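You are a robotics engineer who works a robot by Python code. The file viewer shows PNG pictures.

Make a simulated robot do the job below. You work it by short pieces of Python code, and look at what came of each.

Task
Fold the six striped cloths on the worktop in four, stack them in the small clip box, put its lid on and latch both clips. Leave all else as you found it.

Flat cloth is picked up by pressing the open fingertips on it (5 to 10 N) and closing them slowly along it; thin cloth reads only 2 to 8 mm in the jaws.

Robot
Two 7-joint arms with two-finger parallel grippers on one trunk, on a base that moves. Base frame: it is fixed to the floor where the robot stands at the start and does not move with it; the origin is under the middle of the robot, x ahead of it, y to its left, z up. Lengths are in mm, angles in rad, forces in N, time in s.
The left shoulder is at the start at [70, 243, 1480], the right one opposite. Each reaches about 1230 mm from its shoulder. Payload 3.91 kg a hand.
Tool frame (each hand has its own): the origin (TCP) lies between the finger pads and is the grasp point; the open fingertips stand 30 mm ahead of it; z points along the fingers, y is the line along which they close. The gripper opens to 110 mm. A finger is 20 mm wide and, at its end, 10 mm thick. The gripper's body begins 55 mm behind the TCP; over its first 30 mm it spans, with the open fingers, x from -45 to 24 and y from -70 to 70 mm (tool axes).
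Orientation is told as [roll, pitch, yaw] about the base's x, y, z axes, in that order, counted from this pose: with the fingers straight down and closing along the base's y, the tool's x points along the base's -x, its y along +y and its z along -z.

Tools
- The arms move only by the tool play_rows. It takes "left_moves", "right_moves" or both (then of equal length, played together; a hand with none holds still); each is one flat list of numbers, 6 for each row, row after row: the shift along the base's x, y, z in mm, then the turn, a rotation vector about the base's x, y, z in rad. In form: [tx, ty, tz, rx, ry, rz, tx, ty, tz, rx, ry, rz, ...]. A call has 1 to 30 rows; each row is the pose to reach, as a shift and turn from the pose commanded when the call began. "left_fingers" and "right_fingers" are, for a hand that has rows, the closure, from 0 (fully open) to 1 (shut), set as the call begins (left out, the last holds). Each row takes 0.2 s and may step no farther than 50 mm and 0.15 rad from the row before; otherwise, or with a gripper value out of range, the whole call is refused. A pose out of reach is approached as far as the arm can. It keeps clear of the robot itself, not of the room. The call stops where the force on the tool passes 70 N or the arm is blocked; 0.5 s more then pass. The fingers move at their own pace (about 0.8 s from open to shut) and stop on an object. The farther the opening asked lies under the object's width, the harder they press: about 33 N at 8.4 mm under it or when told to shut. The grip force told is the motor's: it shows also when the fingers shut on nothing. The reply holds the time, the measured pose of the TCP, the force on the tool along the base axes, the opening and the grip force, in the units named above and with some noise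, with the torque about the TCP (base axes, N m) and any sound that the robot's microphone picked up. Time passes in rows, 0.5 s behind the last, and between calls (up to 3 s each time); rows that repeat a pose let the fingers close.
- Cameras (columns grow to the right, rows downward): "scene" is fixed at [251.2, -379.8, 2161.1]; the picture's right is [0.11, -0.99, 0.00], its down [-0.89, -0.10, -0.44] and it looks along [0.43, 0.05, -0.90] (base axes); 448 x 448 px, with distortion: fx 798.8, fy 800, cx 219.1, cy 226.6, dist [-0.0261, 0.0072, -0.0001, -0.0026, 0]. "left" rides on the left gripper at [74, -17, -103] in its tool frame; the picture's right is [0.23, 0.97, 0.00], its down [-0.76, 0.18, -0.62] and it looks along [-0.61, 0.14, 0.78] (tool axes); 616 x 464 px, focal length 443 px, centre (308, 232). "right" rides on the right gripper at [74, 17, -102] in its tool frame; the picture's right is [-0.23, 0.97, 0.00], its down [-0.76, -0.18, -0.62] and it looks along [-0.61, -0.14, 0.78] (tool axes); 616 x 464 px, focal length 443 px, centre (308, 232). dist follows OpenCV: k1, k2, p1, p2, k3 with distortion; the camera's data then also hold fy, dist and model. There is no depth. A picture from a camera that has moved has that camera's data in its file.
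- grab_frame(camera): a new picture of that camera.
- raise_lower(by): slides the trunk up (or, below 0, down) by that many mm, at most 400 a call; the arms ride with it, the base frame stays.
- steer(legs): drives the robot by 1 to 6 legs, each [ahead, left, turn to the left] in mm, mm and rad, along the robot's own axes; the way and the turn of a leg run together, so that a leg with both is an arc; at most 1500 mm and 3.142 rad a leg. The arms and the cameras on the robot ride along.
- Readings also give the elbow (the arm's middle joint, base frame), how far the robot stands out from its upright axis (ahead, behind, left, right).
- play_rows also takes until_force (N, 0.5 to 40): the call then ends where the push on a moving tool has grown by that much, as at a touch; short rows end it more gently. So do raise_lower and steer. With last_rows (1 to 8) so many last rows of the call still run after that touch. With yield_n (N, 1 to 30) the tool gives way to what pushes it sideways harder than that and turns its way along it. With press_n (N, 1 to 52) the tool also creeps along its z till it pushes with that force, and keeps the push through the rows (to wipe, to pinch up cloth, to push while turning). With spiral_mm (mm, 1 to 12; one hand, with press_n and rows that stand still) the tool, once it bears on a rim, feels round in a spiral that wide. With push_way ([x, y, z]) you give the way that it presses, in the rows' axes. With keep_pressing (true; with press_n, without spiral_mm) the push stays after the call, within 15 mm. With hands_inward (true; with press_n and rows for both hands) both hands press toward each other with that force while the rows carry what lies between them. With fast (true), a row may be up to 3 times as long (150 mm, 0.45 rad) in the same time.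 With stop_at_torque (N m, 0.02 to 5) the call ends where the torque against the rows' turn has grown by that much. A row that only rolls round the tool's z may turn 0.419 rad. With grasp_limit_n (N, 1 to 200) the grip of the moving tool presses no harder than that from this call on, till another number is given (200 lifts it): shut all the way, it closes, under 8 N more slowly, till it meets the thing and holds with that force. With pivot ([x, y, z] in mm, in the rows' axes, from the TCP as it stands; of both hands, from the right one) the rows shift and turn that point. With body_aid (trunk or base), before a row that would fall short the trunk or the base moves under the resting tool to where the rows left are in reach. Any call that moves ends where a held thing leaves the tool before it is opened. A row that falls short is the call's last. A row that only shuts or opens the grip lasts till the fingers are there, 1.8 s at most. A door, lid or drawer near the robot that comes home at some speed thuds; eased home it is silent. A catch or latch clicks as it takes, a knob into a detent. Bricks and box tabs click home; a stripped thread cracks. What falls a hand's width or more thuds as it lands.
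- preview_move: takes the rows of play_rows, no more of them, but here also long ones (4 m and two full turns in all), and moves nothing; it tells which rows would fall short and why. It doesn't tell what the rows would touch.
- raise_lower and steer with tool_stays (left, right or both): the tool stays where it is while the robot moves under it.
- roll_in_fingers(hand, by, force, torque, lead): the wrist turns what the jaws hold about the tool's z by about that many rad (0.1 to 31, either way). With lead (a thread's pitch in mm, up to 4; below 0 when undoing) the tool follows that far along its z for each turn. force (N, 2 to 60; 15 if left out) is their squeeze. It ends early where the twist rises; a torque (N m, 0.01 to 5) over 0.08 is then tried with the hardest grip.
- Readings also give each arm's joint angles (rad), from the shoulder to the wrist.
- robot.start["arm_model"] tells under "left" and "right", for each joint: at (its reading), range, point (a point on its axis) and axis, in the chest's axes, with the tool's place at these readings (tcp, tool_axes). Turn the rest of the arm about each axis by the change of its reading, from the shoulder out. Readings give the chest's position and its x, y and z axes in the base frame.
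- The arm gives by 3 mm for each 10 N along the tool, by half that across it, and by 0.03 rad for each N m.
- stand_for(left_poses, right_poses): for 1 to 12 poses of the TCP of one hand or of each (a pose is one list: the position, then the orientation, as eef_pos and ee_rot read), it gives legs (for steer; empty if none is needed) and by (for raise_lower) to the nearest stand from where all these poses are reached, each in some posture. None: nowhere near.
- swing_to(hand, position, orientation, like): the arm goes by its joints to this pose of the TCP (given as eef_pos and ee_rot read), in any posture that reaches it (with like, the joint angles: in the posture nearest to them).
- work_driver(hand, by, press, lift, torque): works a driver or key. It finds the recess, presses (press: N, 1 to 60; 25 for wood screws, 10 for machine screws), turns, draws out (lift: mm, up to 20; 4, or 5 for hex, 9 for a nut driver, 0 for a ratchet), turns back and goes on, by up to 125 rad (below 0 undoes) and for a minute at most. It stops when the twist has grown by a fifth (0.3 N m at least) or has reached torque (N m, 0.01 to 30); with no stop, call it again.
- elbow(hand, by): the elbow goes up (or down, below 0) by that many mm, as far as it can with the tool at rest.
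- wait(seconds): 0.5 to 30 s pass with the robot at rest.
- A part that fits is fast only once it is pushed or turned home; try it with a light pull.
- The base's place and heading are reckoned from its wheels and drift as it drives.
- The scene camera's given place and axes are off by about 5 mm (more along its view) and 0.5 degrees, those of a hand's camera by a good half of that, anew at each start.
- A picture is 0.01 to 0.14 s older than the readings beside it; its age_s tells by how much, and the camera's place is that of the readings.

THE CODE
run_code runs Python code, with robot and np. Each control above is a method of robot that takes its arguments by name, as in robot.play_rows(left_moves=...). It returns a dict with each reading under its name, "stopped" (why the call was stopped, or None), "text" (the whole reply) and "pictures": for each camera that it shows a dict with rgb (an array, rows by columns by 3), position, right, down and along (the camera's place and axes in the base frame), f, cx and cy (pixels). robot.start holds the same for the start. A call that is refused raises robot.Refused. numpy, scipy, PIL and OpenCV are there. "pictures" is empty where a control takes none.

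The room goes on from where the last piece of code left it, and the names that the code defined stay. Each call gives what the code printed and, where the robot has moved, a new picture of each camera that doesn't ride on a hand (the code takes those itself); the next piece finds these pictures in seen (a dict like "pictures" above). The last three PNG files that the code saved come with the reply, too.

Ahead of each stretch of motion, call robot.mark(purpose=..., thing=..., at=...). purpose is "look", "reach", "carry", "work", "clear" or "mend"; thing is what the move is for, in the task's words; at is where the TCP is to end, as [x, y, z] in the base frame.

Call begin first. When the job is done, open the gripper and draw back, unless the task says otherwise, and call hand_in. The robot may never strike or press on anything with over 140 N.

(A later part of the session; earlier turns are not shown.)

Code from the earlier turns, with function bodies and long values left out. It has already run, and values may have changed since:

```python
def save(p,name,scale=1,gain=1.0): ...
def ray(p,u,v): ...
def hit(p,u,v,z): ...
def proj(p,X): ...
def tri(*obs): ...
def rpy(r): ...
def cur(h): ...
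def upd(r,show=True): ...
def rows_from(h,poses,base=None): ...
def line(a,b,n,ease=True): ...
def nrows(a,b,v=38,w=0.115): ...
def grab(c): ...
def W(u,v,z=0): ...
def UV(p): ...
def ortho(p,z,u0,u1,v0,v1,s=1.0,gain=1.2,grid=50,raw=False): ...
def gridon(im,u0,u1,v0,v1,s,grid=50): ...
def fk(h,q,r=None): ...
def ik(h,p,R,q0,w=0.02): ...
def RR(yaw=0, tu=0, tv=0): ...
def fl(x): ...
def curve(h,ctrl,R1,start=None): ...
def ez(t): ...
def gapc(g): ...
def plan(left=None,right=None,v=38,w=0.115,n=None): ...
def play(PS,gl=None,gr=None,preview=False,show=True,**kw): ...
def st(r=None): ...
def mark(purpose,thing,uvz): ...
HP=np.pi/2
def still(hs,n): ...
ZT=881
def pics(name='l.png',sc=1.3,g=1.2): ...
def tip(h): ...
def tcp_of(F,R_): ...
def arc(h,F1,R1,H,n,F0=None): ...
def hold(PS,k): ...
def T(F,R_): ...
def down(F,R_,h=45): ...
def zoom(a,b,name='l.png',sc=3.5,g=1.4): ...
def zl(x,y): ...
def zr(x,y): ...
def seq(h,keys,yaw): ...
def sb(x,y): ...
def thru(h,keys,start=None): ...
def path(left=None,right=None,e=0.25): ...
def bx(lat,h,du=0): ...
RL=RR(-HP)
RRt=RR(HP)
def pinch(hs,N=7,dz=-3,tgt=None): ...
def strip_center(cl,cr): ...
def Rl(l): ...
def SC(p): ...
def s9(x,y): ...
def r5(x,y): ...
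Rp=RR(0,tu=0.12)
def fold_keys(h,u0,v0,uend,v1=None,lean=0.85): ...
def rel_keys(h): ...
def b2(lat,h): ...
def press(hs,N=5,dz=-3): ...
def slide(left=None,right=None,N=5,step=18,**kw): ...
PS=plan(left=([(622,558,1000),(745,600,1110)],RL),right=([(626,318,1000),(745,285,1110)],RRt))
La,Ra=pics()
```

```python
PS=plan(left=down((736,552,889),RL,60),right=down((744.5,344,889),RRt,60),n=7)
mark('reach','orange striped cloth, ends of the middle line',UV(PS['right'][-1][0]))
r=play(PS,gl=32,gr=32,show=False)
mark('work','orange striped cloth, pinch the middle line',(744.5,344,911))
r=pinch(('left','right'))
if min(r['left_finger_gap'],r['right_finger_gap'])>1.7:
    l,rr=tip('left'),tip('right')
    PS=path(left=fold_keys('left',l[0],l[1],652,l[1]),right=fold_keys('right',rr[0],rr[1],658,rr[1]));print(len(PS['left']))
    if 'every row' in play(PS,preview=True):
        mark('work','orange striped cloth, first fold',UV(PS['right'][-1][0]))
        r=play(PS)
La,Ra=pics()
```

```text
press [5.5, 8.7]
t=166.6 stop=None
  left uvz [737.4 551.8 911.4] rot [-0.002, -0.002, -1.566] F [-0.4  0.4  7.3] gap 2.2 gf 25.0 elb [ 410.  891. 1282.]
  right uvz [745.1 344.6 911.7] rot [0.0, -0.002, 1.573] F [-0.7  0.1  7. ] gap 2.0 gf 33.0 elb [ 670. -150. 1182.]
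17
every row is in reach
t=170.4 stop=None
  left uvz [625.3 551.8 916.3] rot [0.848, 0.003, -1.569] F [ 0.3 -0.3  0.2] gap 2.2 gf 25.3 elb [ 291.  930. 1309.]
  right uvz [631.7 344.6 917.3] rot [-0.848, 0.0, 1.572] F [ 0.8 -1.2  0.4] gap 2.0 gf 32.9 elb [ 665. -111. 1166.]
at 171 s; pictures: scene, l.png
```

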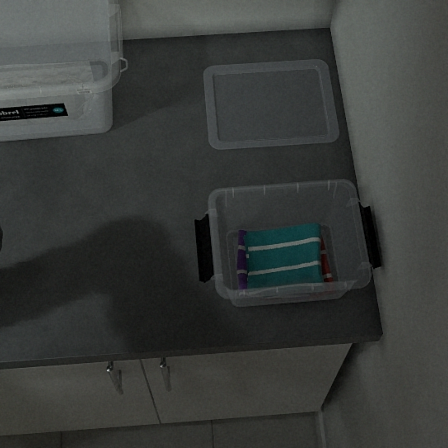

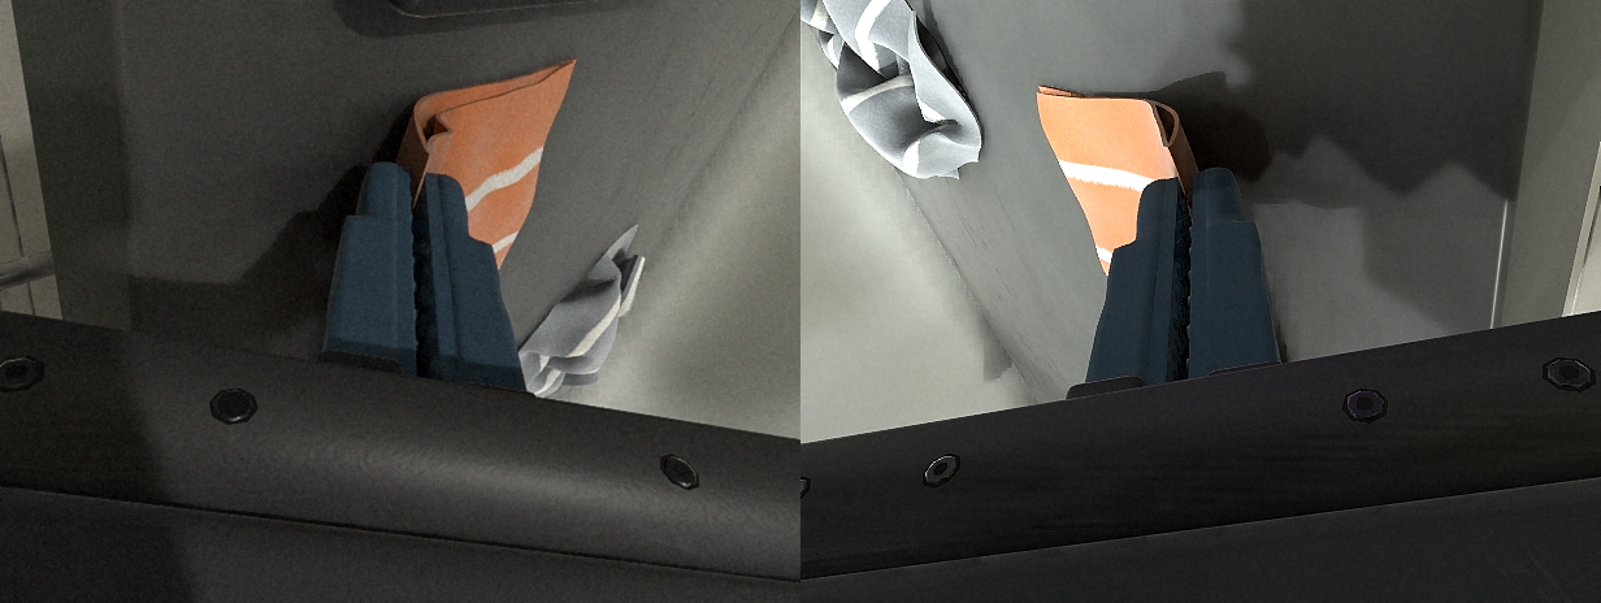

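```python
cl=UV(hit(La,576/1.3,60/1.3,883));cr=UV(hit(Ra,1038/1.3-616,91/1.3,883));print(cl,cr)
c,yw=strip_center(cl,cr);print(c,yw)
l,rr=tip('left'),tip('right')
PS=hold(path(left=rel_keys('left')+[((l[0]-20,l[1]+40,985),RR(-HP,tu=-.2),30),((800,610,1090),RR(-HP),34),((945,510,1110),RR(-HP),30)],
        right=rel_keys('right')+[((rr[0]-30,rr[1]+5,970),RR(HP-0.45,tu=-.2),30),((c[0]-30,c[1]-25,990),RR(yw+0.45),30),((c[0]-15,c[1],965),RR(yw),25)]),2)
print(len(PS['left']))
if 'every row' in play(PS,preview=True):
    mark('reach','orange striped cloth, middle of the strip',UV(PS['right'][-1][0]))
    r=play(PS,gl=16,gr=16)
    La,Ra=pics();Lg=La
    save(np.hstack([ortho(La,ZT,780,1120,160,520,2),ortho(Ra,883,560,900,270,630,2,1.0)]),'a.png')
```

```text
[753.2 580.4 883. ] [765.8 331.8 883. ]
[699.6 453. ] 0.05052838645919735
21
every row is in reach
t=176.2 stop=None
  left uvz [ 945.4  509.9 1139. ] rot [-0.002, -0.002, -1.571] F [0.  0.  0.2] gap 16.4 gf 0.0 elb [ 549.  823. 1309.]
  right uvz [685.6 452.1 993.7] rot [-0.005, -0.002, 0.047] F [0.  0.2 0. ] gap 16.0 gf 0.1 elb [ 609.  -40. 1098.]
at 176 s; pictures: scene, l.png, a.png
```

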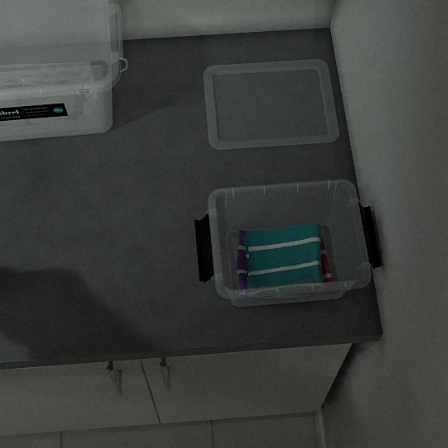

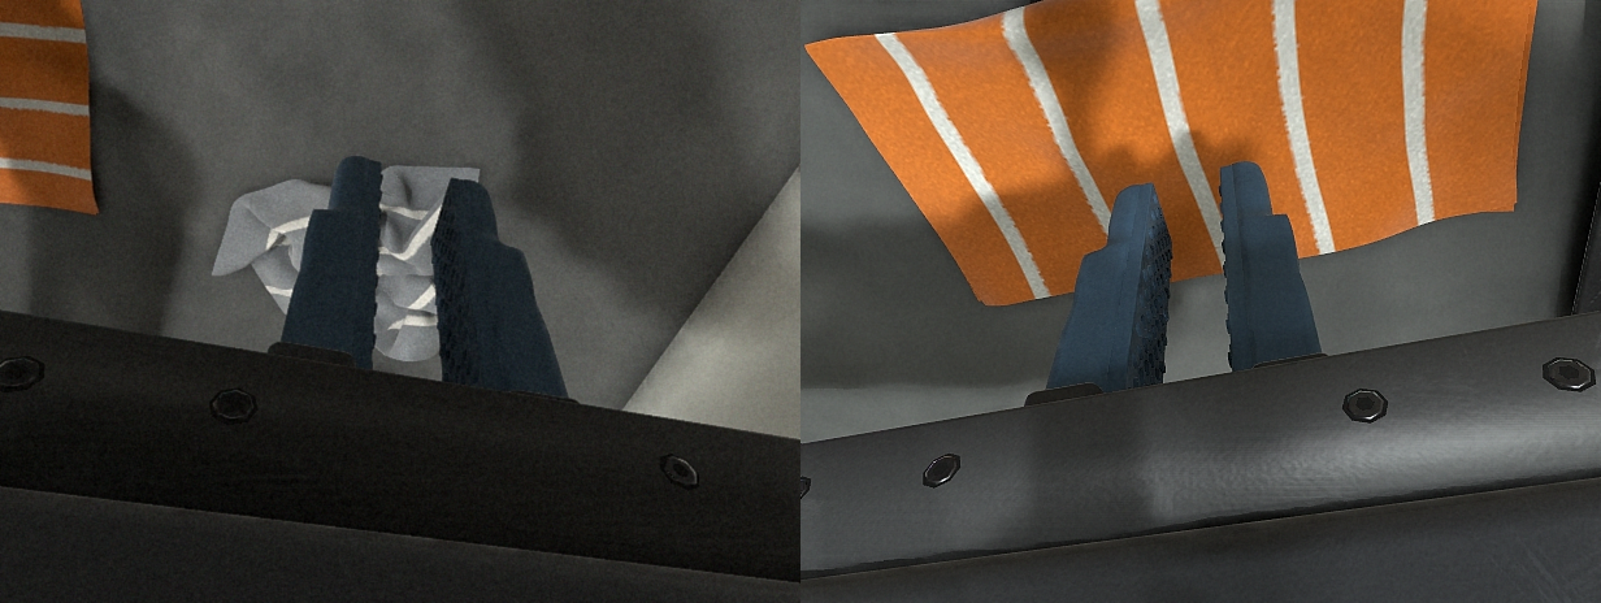

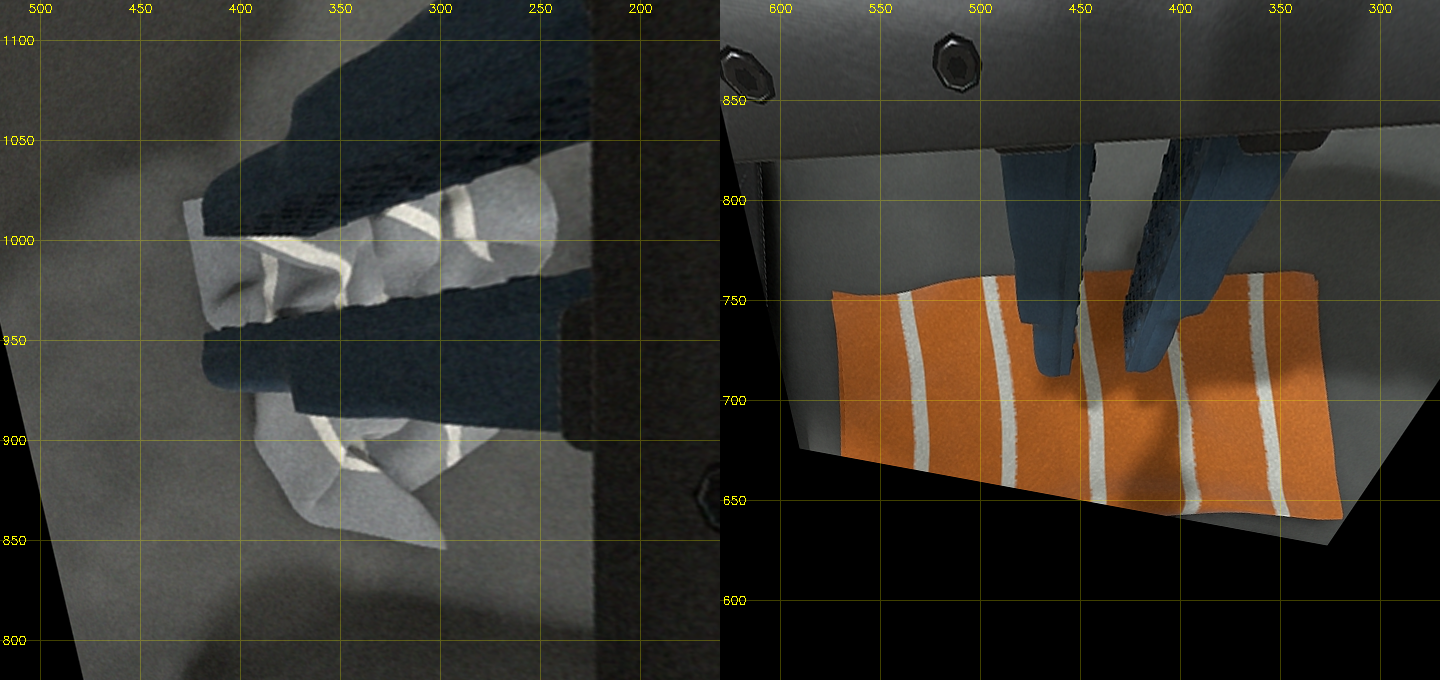

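```python
Rg=RR(0.06)
mark('work','orange striped cloth, pinch the middle of the strip',(700,447.5,912))
r=play(plan(right=([T((700,447.5,890),Rg)],Rg),n=3),gr=42,show=False)
r=pinch(('right',),N=8)
Ra=grab('right');save(Ra,'r.png',1.5,1.0)
if r['right_finger_gap']>2.7:
    PS=plan(right=([(700,447,1110),(700,440,1175),(698,200,1175),(705,-330,1170)],RR(0)),v=38)
    mark('work','orange striped cloth, second fold by lifting its middle',UV(PS['right'][-1][0]))
    r=play(PS)
    Ra=grab('right');save(Ra,'r2.png',1.5,1.0)
    save(grab('scene')['rgb'][160:330,40:240],'s.png',5,1.8)
```

```text
press [8.9]
t=180.9 stop=None
  left uvz [ 944.9  510.4 1139.6] rot [-0.002, -0.002, -1.571] F [0.  0.1 0.3] gap 16.4 gf 0.1 elb [ 549.  823. 1310.]
  right uvz [699.2 448.1 912.1] rot [0.0, 0.0, 0.065] F [-0.2 -1.3  8.3] gap 2.0 gf 32.6 elb [ 594.  -46. 1084.]
at 181 s; pictures: scene, r.png
```

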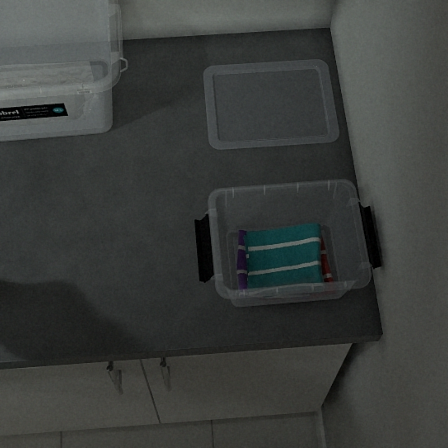

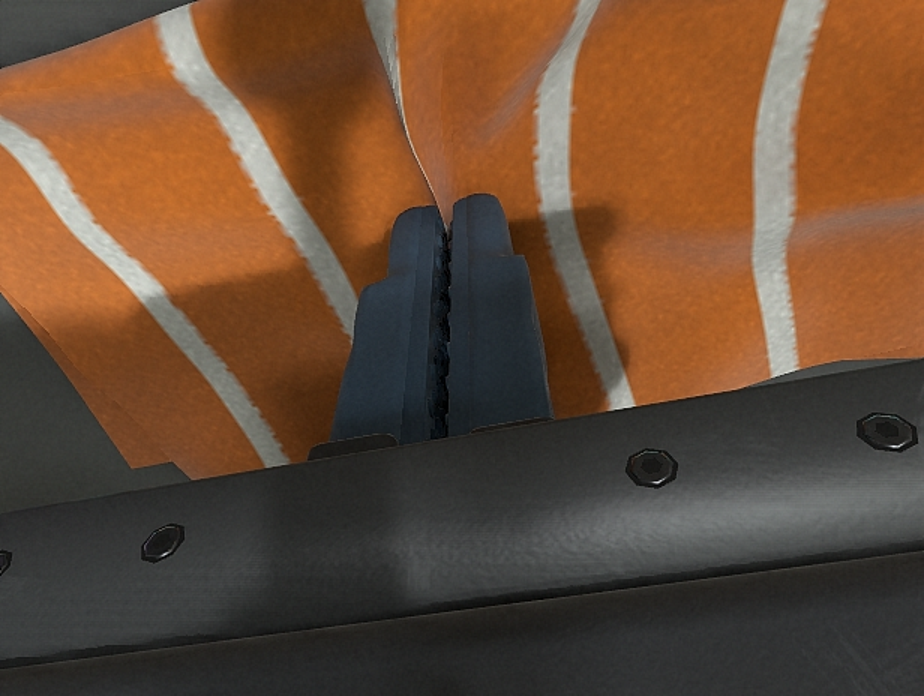

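```python
La=grab('left')
save(np.hstack([ortho(La,883,600,860,280,600,2.2,1.4),ortho(Ra,883,600,860,280,600,2.2,1.0)]),'a.png')
```

```text
at 181 s; pictures: a.png
```

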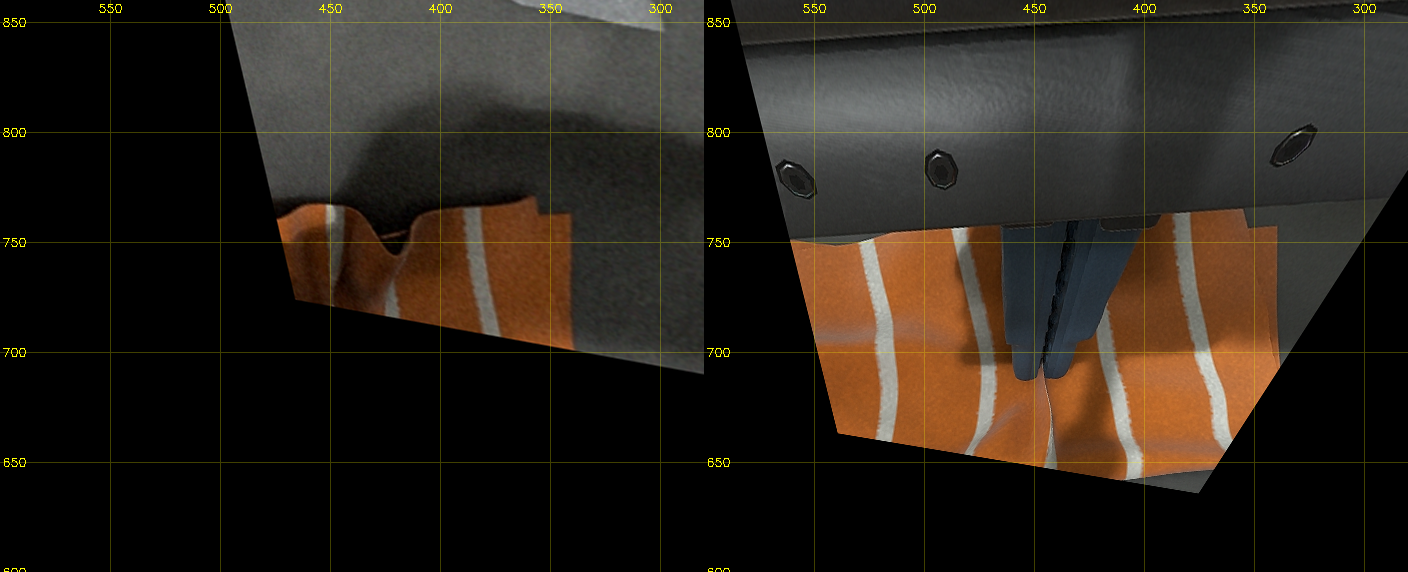

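```python
mark('mend','orange striped cloth, pinch both layers',(700,447.5,912))
r=play(still(('right',),2),gr=56,press_n=9)
Ra1=grab('right')
r=play(still(('right',),3),gr=0,press_n=10,grasp_limit_n=7)
Ra=grab('right');La=grab('left')
save(np.hstack([ortho(Ra1,883,600,860,280,600,2,1.0),ortho(Ra,883,600,860,280,600,2,1.0),ortho(La,883,600,860,280,500,2,1.4)]),'a.png')
save(Ra,'r.png',1.5,1.0)
```

```text
t=181.9 stop=None
  left uvz [ 944.9  510.3 1139.8] rot [-0.002, -0.002, -1.571] F [0.2 0.1 0.3] gap 16.4 gf 0.1 elb [ 549.  824. 1310.]
  right uvz [699.6 448.4 912.1] rot [-0.002, 0.002, 0.065] F [-0.5 -1.4  8. ] gap 55.2 gf 0.1 elb [ 594.  -46. 1084.]
t=186.6 stop=None
  left uvz [ 944.8  510.2 1140. ] rot [-0.002, -0.002, -1.571] F [0.  0.1 0.4] gap 16.4 gf 0.0 elb [ 549.  824. 1310.]
  right uvz [699.6 448.5 912.2] rot [0.0, 0.002, 0.061] F [ 0.4 -0.6 10.7] gap 9.2 gf 5.1 elb [ 593.  -46. 1083.]
at 187 s; pictures: scene, a.png, r.png
```

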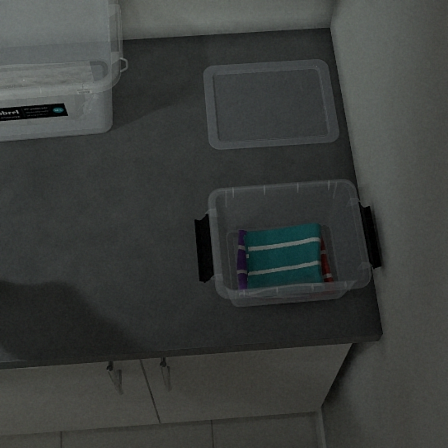

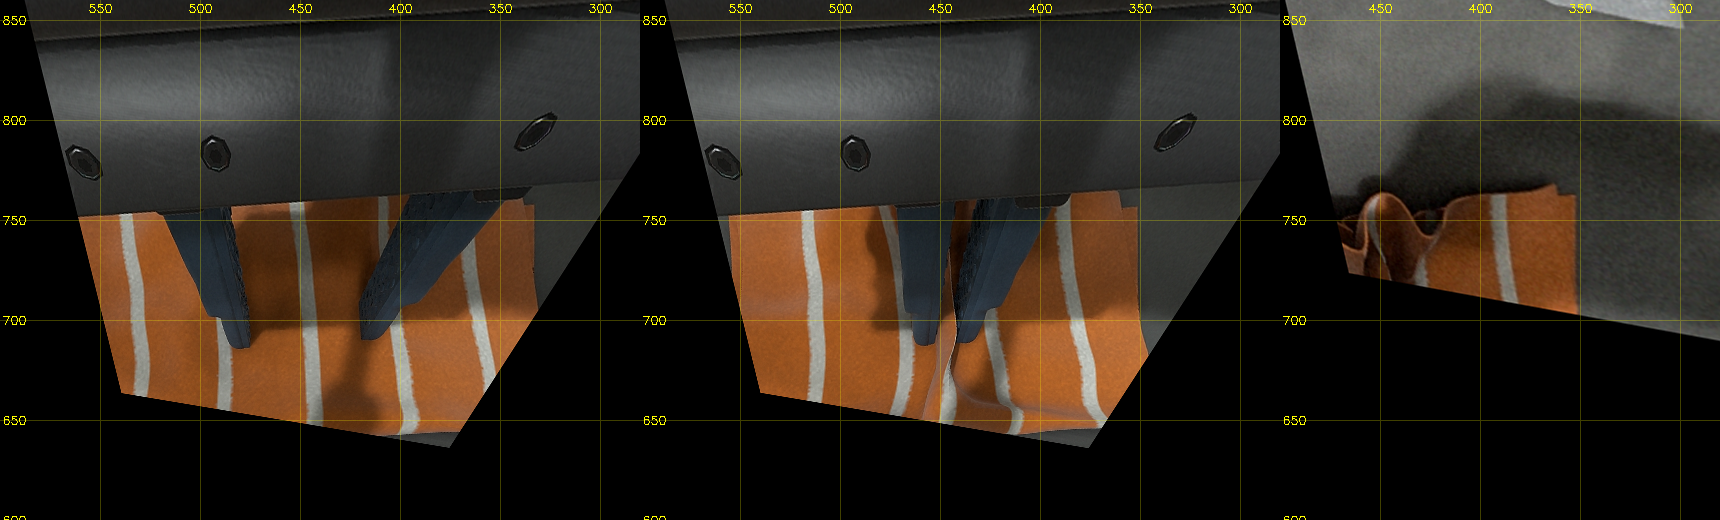

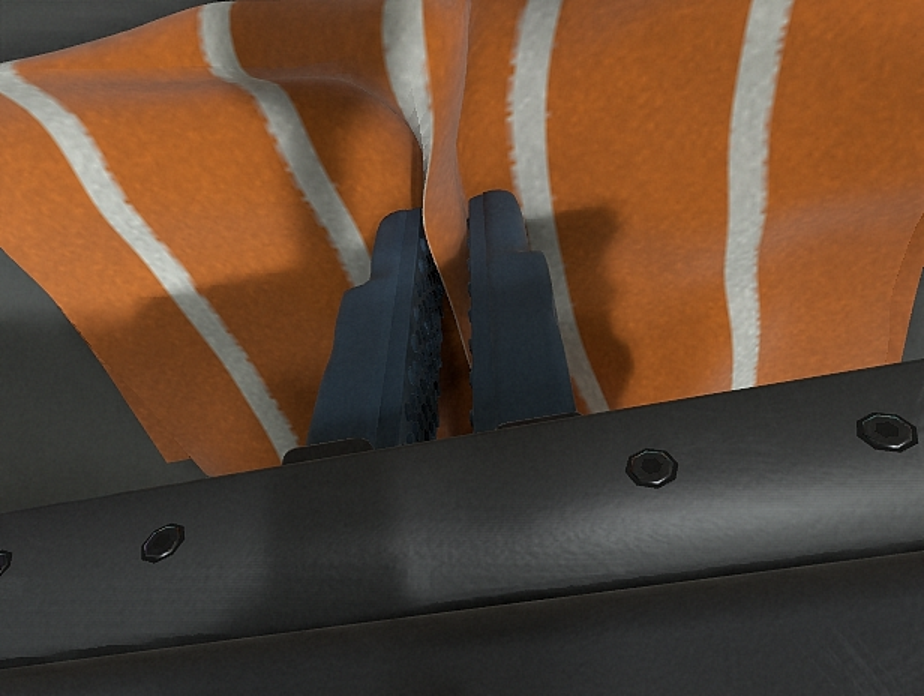

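```python
r=play(still(('right',),2),gr=0,press_n=8,grasp_limit_n=25)
Ra=grab('right');save(Ra,'r.png',1.5,1.0)
if r['right_finger_gap']>2.7:
    PS=plan(right=([(700,447,1110),(700,440,1175),(698,200,1175),(705,-330,1170)],RR(0)),v=38)
    mark('work','orange striped cloth, second fold by lifting its middle',UV(PS['right'][-1][0]))
    r=play(PS)
    Ra=grab('right');save(Ra,'r2.png',1.5,1.0)
    save(grab('scene')['rgb'][160:330,40:240],'s.png',5,1.8)
```

```text
t=187.4 stop=None
  left uvz [ 945.   510.5 1139.7] rot [-0.002, -0.002, -1.571] F [ 0.1 -0.1  0.1] gap 16.4 gf 0.0 elb [ 549.  824. 1310.]
  right uvz [699.8 448.3 912.2] rot [0.007, 0.002, 0.061] F [1.7 1.1 8. ] gap 3.0 gf 32.8 elb [ 591.  -48. 1082.]
t=193.5 stop=None
  left uvz [ 945.   507.9 1140.4] rot [-0.002, 0.0, -1.571] F [-0.  -0.1  0.2] gap 16.4 gf 0.0 elb [ 547.  824. 1309.]
  right uvz [ 704.  -330.7 1167.7] rot [-0.003, 0.003, 0.007] F [-0.1  0.2 -0.1] gap 3.0 gf 32.7 elb [ 287. -603. 1458.]
at 194 s; pictures: scene, r.png, r2.png, s.png
```

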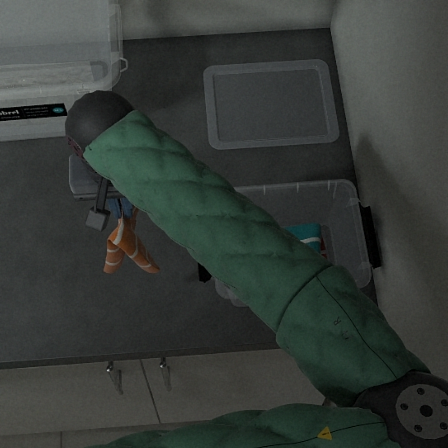

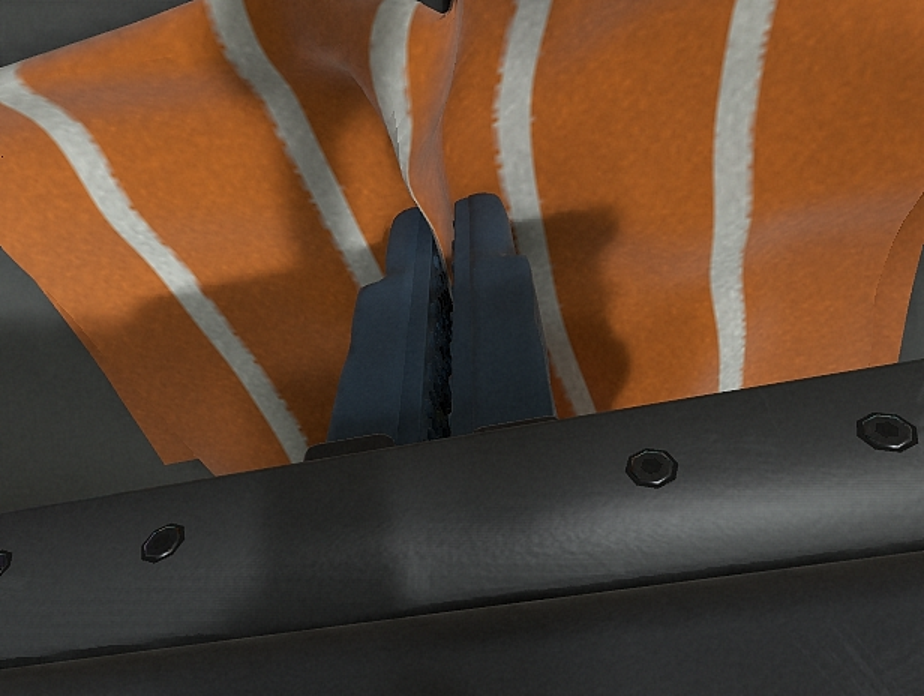

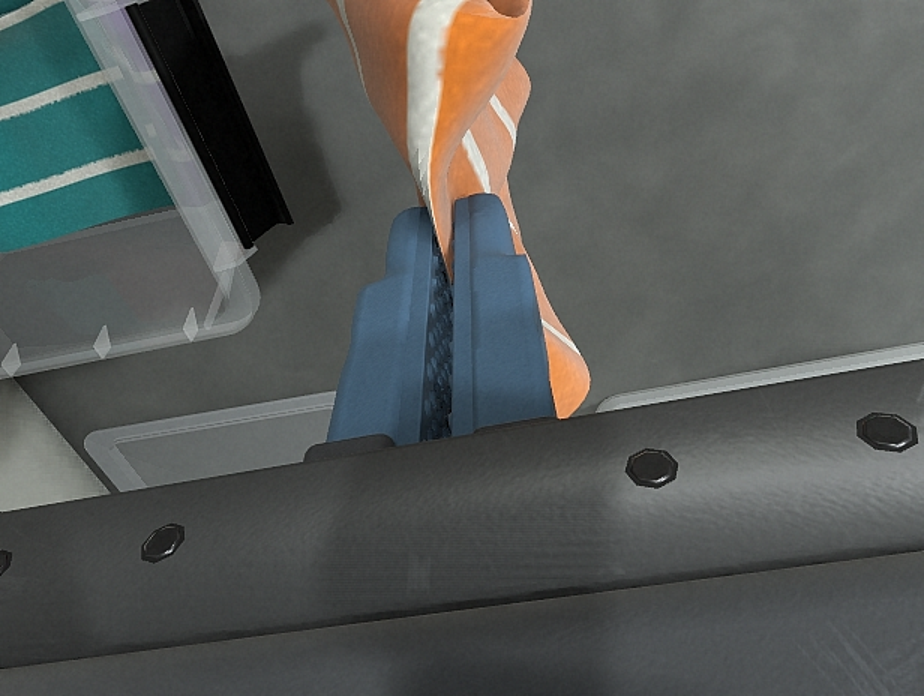

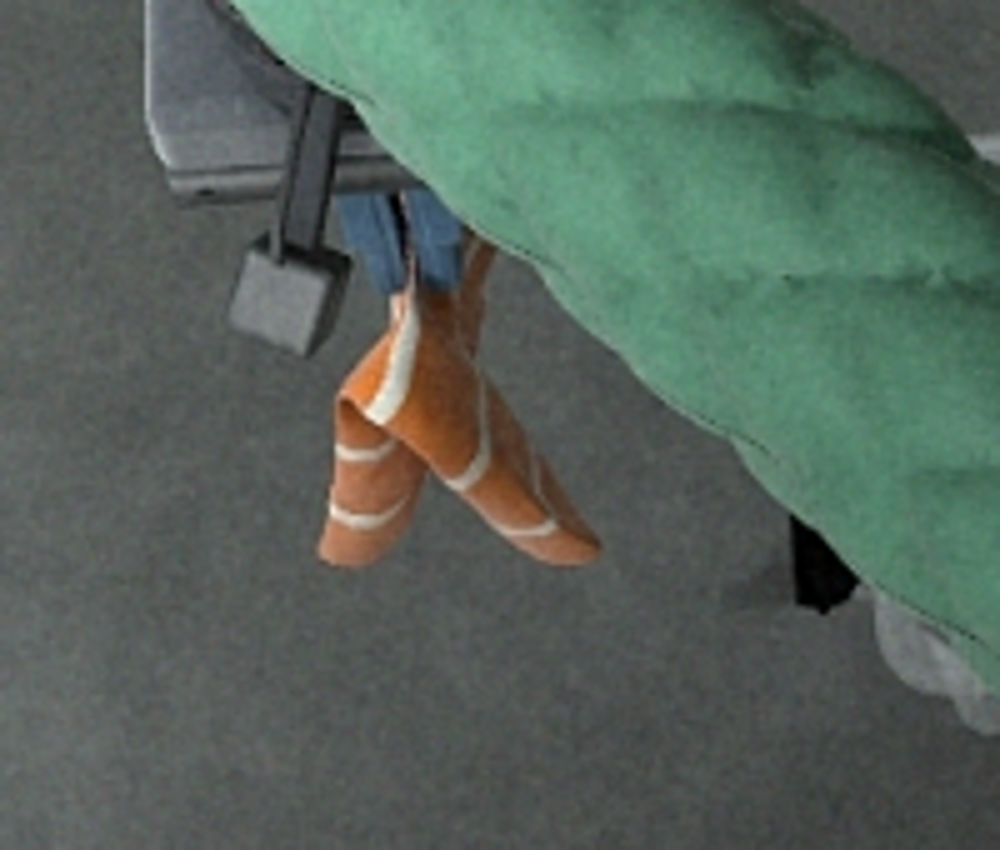

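```python
def b2(lat,h): return bx(lat,h,0)
keys=[(b2(70,262),Rl(0.1),38),(b2(-35,248),Rl(0.3),30),(b2(-60,205),Rl(0.42),26),(b2(-78,160),Rl(0.45),22),(b2(-78,134),Rl(0.45),16),(b2(-50,126),Rl(.45),18),(b2(-18,110),Rl(.4),18),(b2(12,88),Rl(.33),18),(b2(38,60),Rl(.25),15)]
PS=path(right=keys);print(len(PS['right']))
if 'every row' in play(PS,preview=True):
    mark('carry','orange striped cloth into the small clip box',UV(PS['right'][-1][0]))
    r=play(PS)
    Ra=grab('right');save(Ra,'r.png',1.5,1.1)
    save(grab('scene')['rgb'][165:320,185:395],'s.png',5,2)
    save(ortho(Ra,915,600,860,-720,-420,3,1.1,grid=20),'a.png')
```

```text
23
every row is in reach
t=200.6 stop=None
  left uvz [ 945.2  508.1 1140.2] rot [-0.002, 0.0, -1.571] F [ 0.1 -0.   0.1] gap 16.4 gf 0.1 elb [ 547.  824. 1309.]
  right uvz [ 711.3 -532.7  971.3] rot [-0.248, -0.005, -0.005] F [-0.2 -0.2 -0.1] gap 2.8 gf 33.3 elb [ 294. -599. 1428.]
at 201 s; pictures: scene, r.png, s.png, a.png
```

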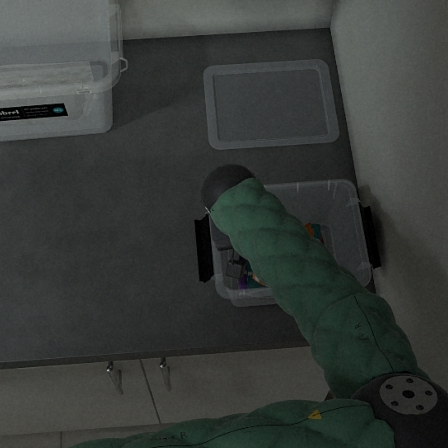

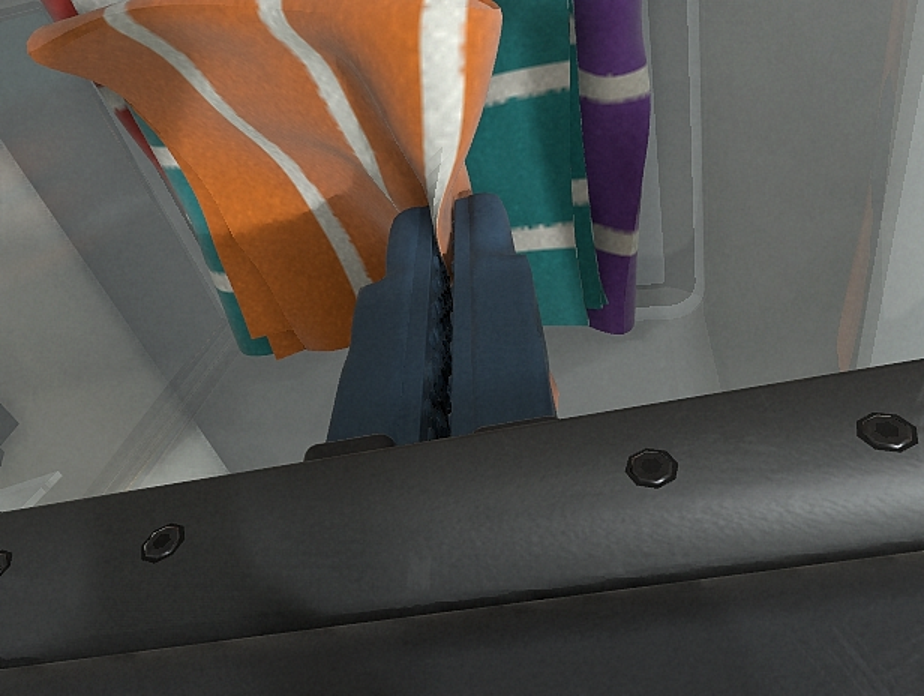

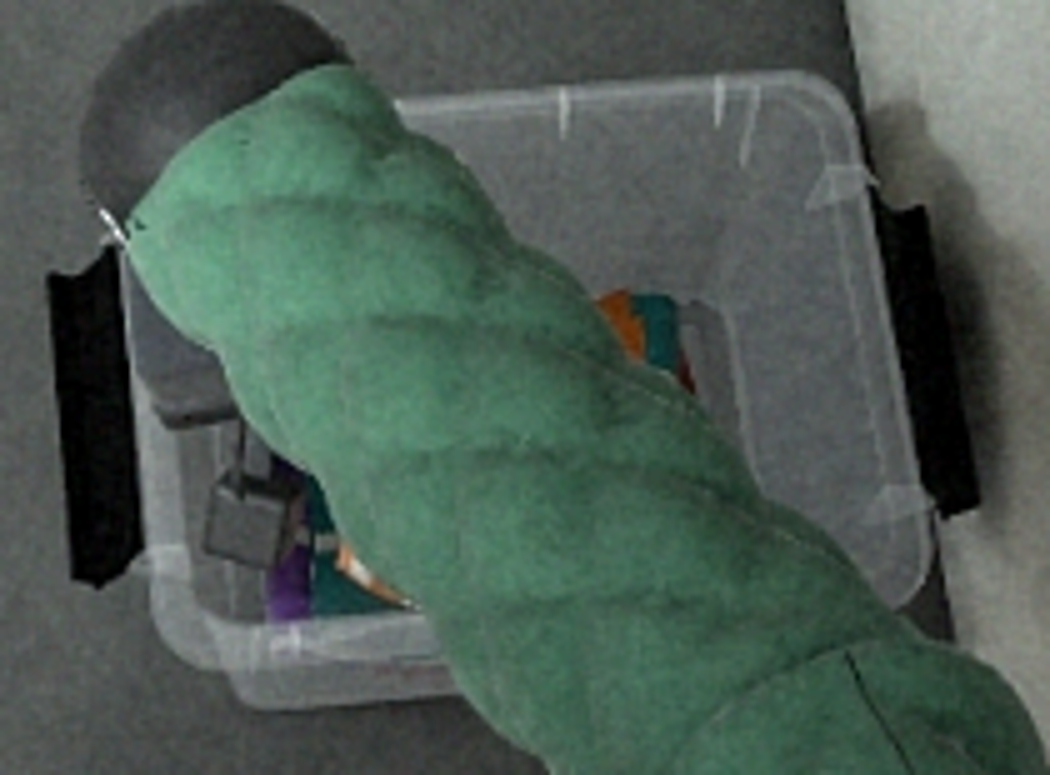

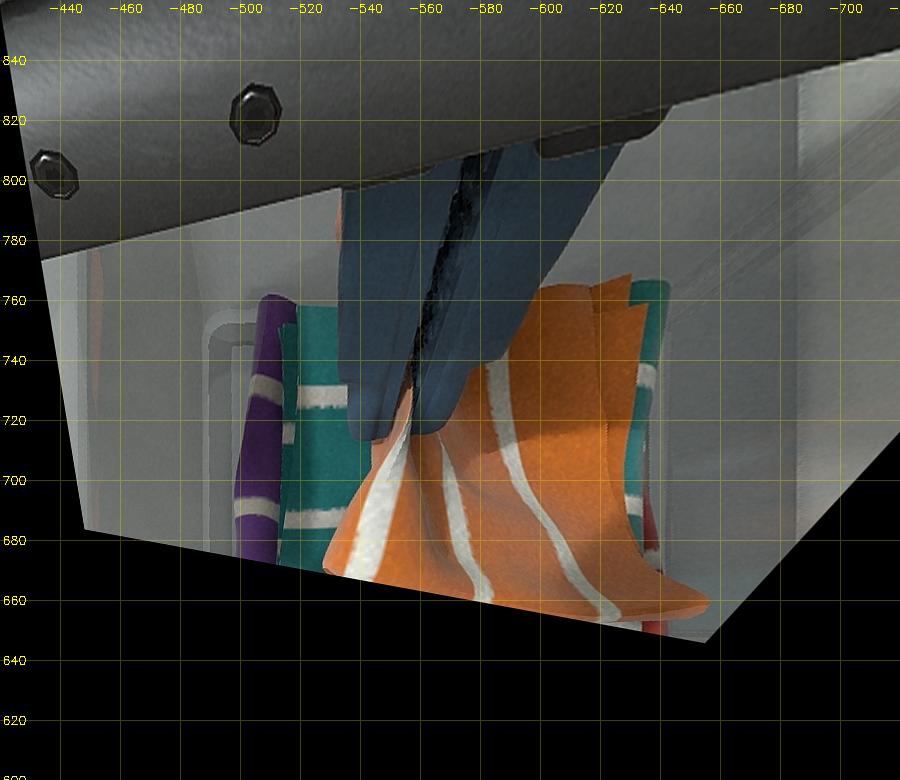

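```python
PS=path(right=[(b2(45,54),Rl(.2),8)]);r=play(PS,show=False)
PS=hold(path(right=[(b2(53,76),Rl(.15),15),(bx(40,140,-25),Rl(0.05),35),(bx(20,195,-55),RR(0.1),35)]),2)
mark('clear','orange striped cloth',UV(PS['right'][-1][0]))
r=play(PS,gr=60)
Ra=grab('right');save(Ra,'r.png',2,1.1)
save(ortho(Ra,917,600,860,-720,-420,3,1.1,grid=20),'a.png')
```

```text
t=204.0 stop=None
  left uvz [ 945.   508.5 1140.2] rot [-0.002, 0.0, -1.571] F [-0.4  0.1  0.3] gap 16.4 gf 0.2 elb [ 548.  824. 1309.]
  right uvz [ 655.2 -559.1 1108.1] rot [0.0, 0.0, 0.099] F [-0.2  0.1  0.1] gap 59.6 gf 0.0 elb [ 199. -604. 1522.]
at 204 s; pictures: scene, r.png, a.png
```

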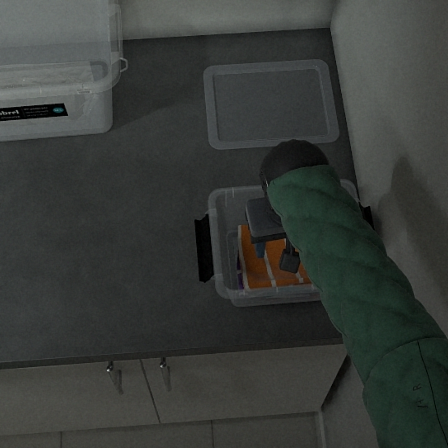

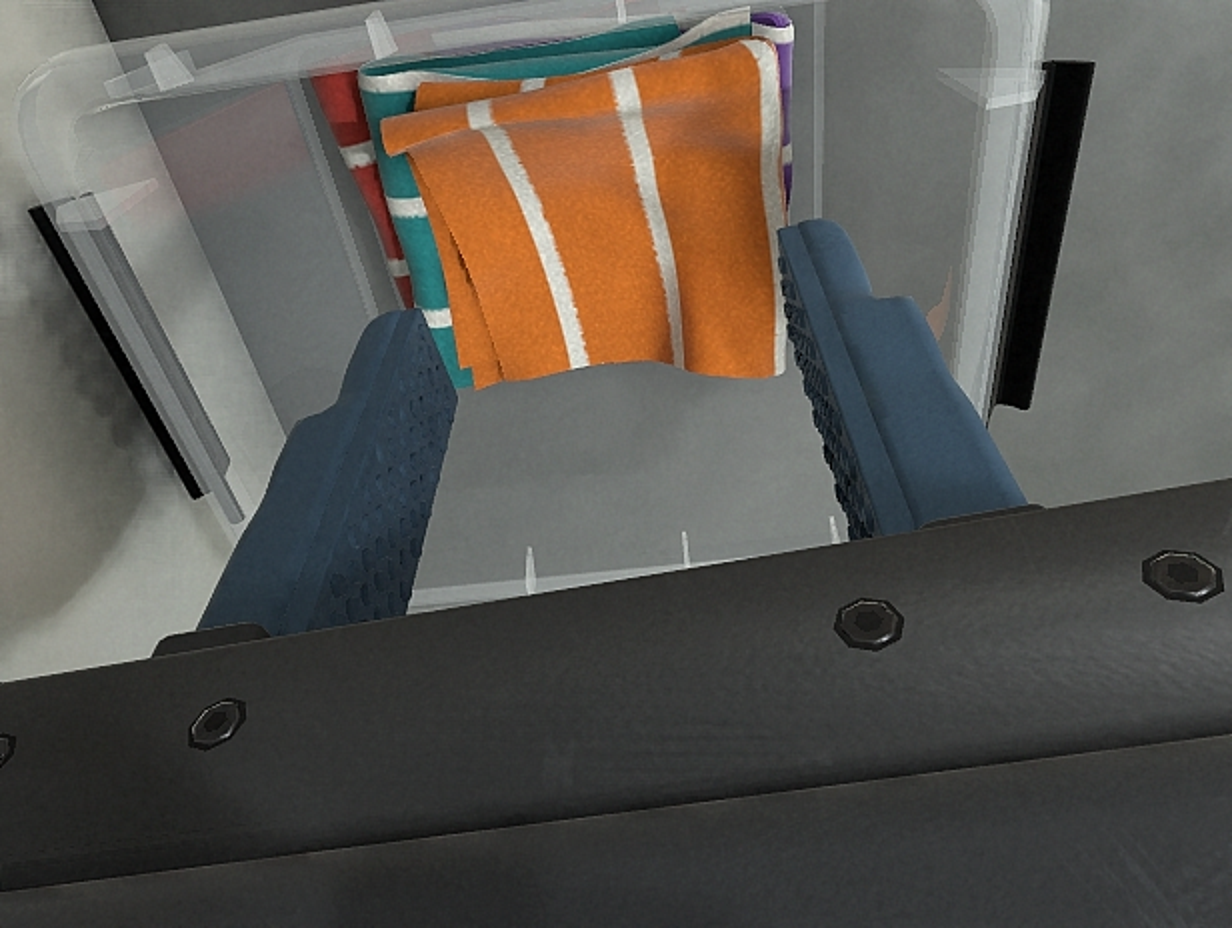

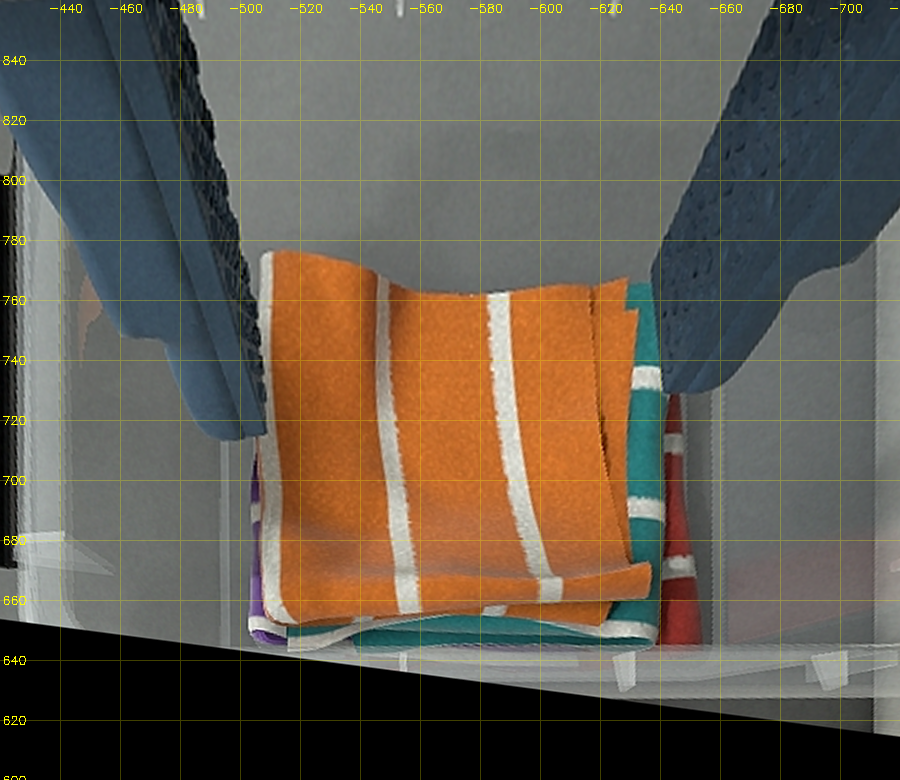

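```python
mark('work','orange striped cloth, pat the crease flat',T((660,-583,902),Rp))
r=play(path(right=[((688,-578,985),Rp,30),((686,-583,940),Rp,22),((672,-583,923),Rp,12),((663,-583,913),Rp,8)]),gr=55,show=False)
r=play(path(right=[((661,-583,895),Rp,5)]),until_force=3,show=False);print(tip('right'),r['right_wrist_force'],r['stopped'])
mark('clear','orange striped cloth',(660,-540,1100))
r=play(path(right=[((662,-583,965),Rp,25),((655,-575,1035),RR(0.05,tu=0.05),32),((655,-555,1078),RR(0.12),32)]),show=False)
Ra=grab('right');save(Ra,'r.png',1.5,1.1);save(ortho(Ra,912,600,860,-720,-420,3,1.1,grid=20),'b.png')
```

```text
[ 661.8 -583.1  902.1] [-0.7, 0.4, 2.0] stopped in row 4 (right hand): the force on the tool changed by as much as was asked; the commanded pose now lies on the row's line, as far along as the tool got
at 209 s; pictures: scene, r.png, b.png
```

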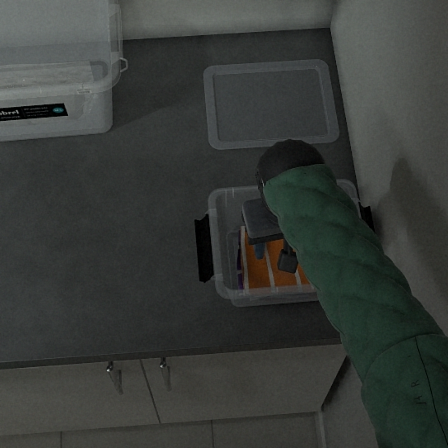

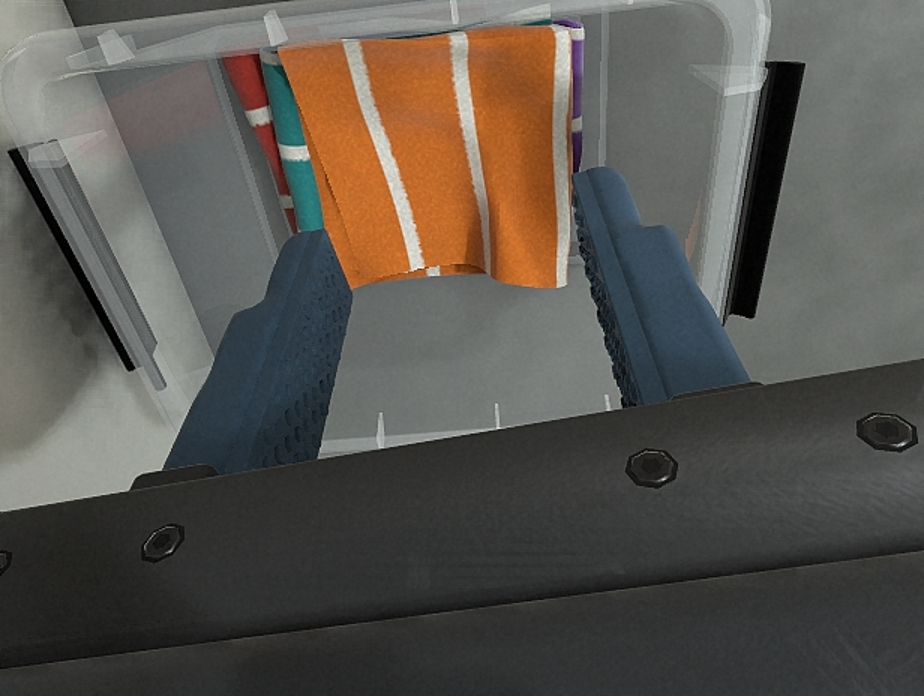

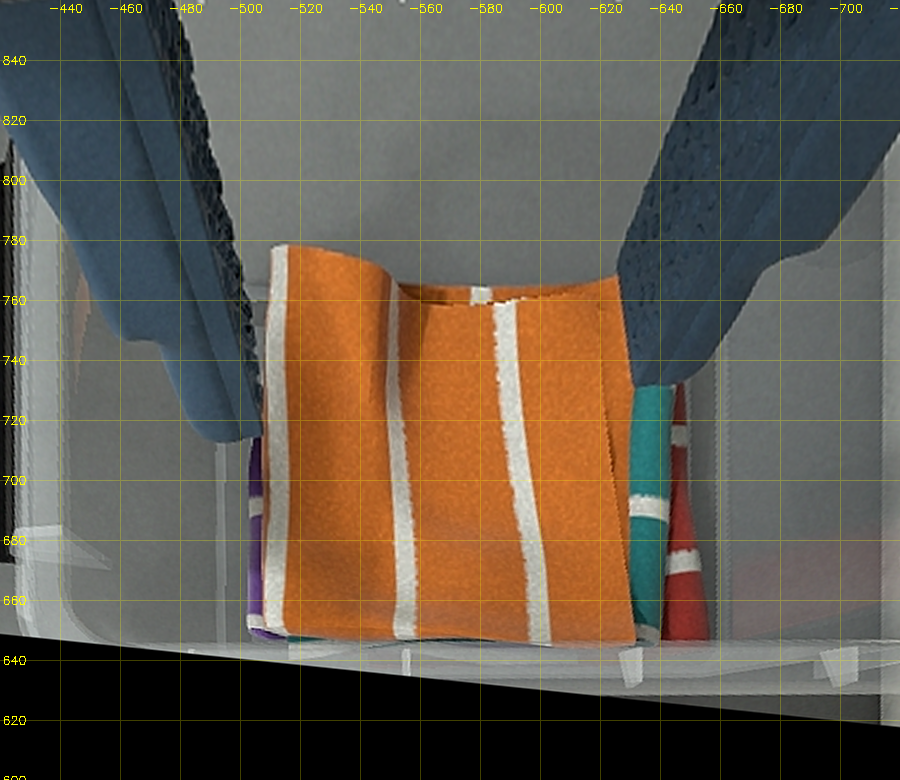

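```python
PS=plan(left=([T((990,455,1010),RL)],RL),right=([(690,-150,1180),(860,200,1130),T((880,255,1010),RRt)],RRt),v=39)
print(len(PS['left']))
if 'every row' in play(PS,preview=True):
    mark('reach','grey striped cloth, two corners',UV(PS['right'][-1][0]))
    r=play(PS,gl=85,gr=85)
    La,Ra=pics();Lg2,Rg2=La,Ra
    save(grab('scene')['rgb'][165:320,185:395],'s.png',4,2)
    save(np.hstack([ortho(La,ZT,820,1080,230,460,3.5,1.3,grid=20),ortho(Ra,ZT,820,1080,220,450,3.5,1.0,grid=20)]),'a.png')
```

```text
23
every row is in reach
t=215.3 stop=None
  left uvz [ 989.8  457.  1039.2] rot [0.0, 0.0, -1.571] F [0.  0.2 0.3] gap 84.8 gf 0.0 elb [ 585.  765. 1261.]
  right uvz [ 880.7  254.3 1040.2] rot [-0.0, 0.005, 1.566] F [0.1 0.3 0.1] gap 84.6 gf 0.0 elb [ 688. -214. 1238.]
at 215 s; pictures: scene, l.png, s.png, a.png
```

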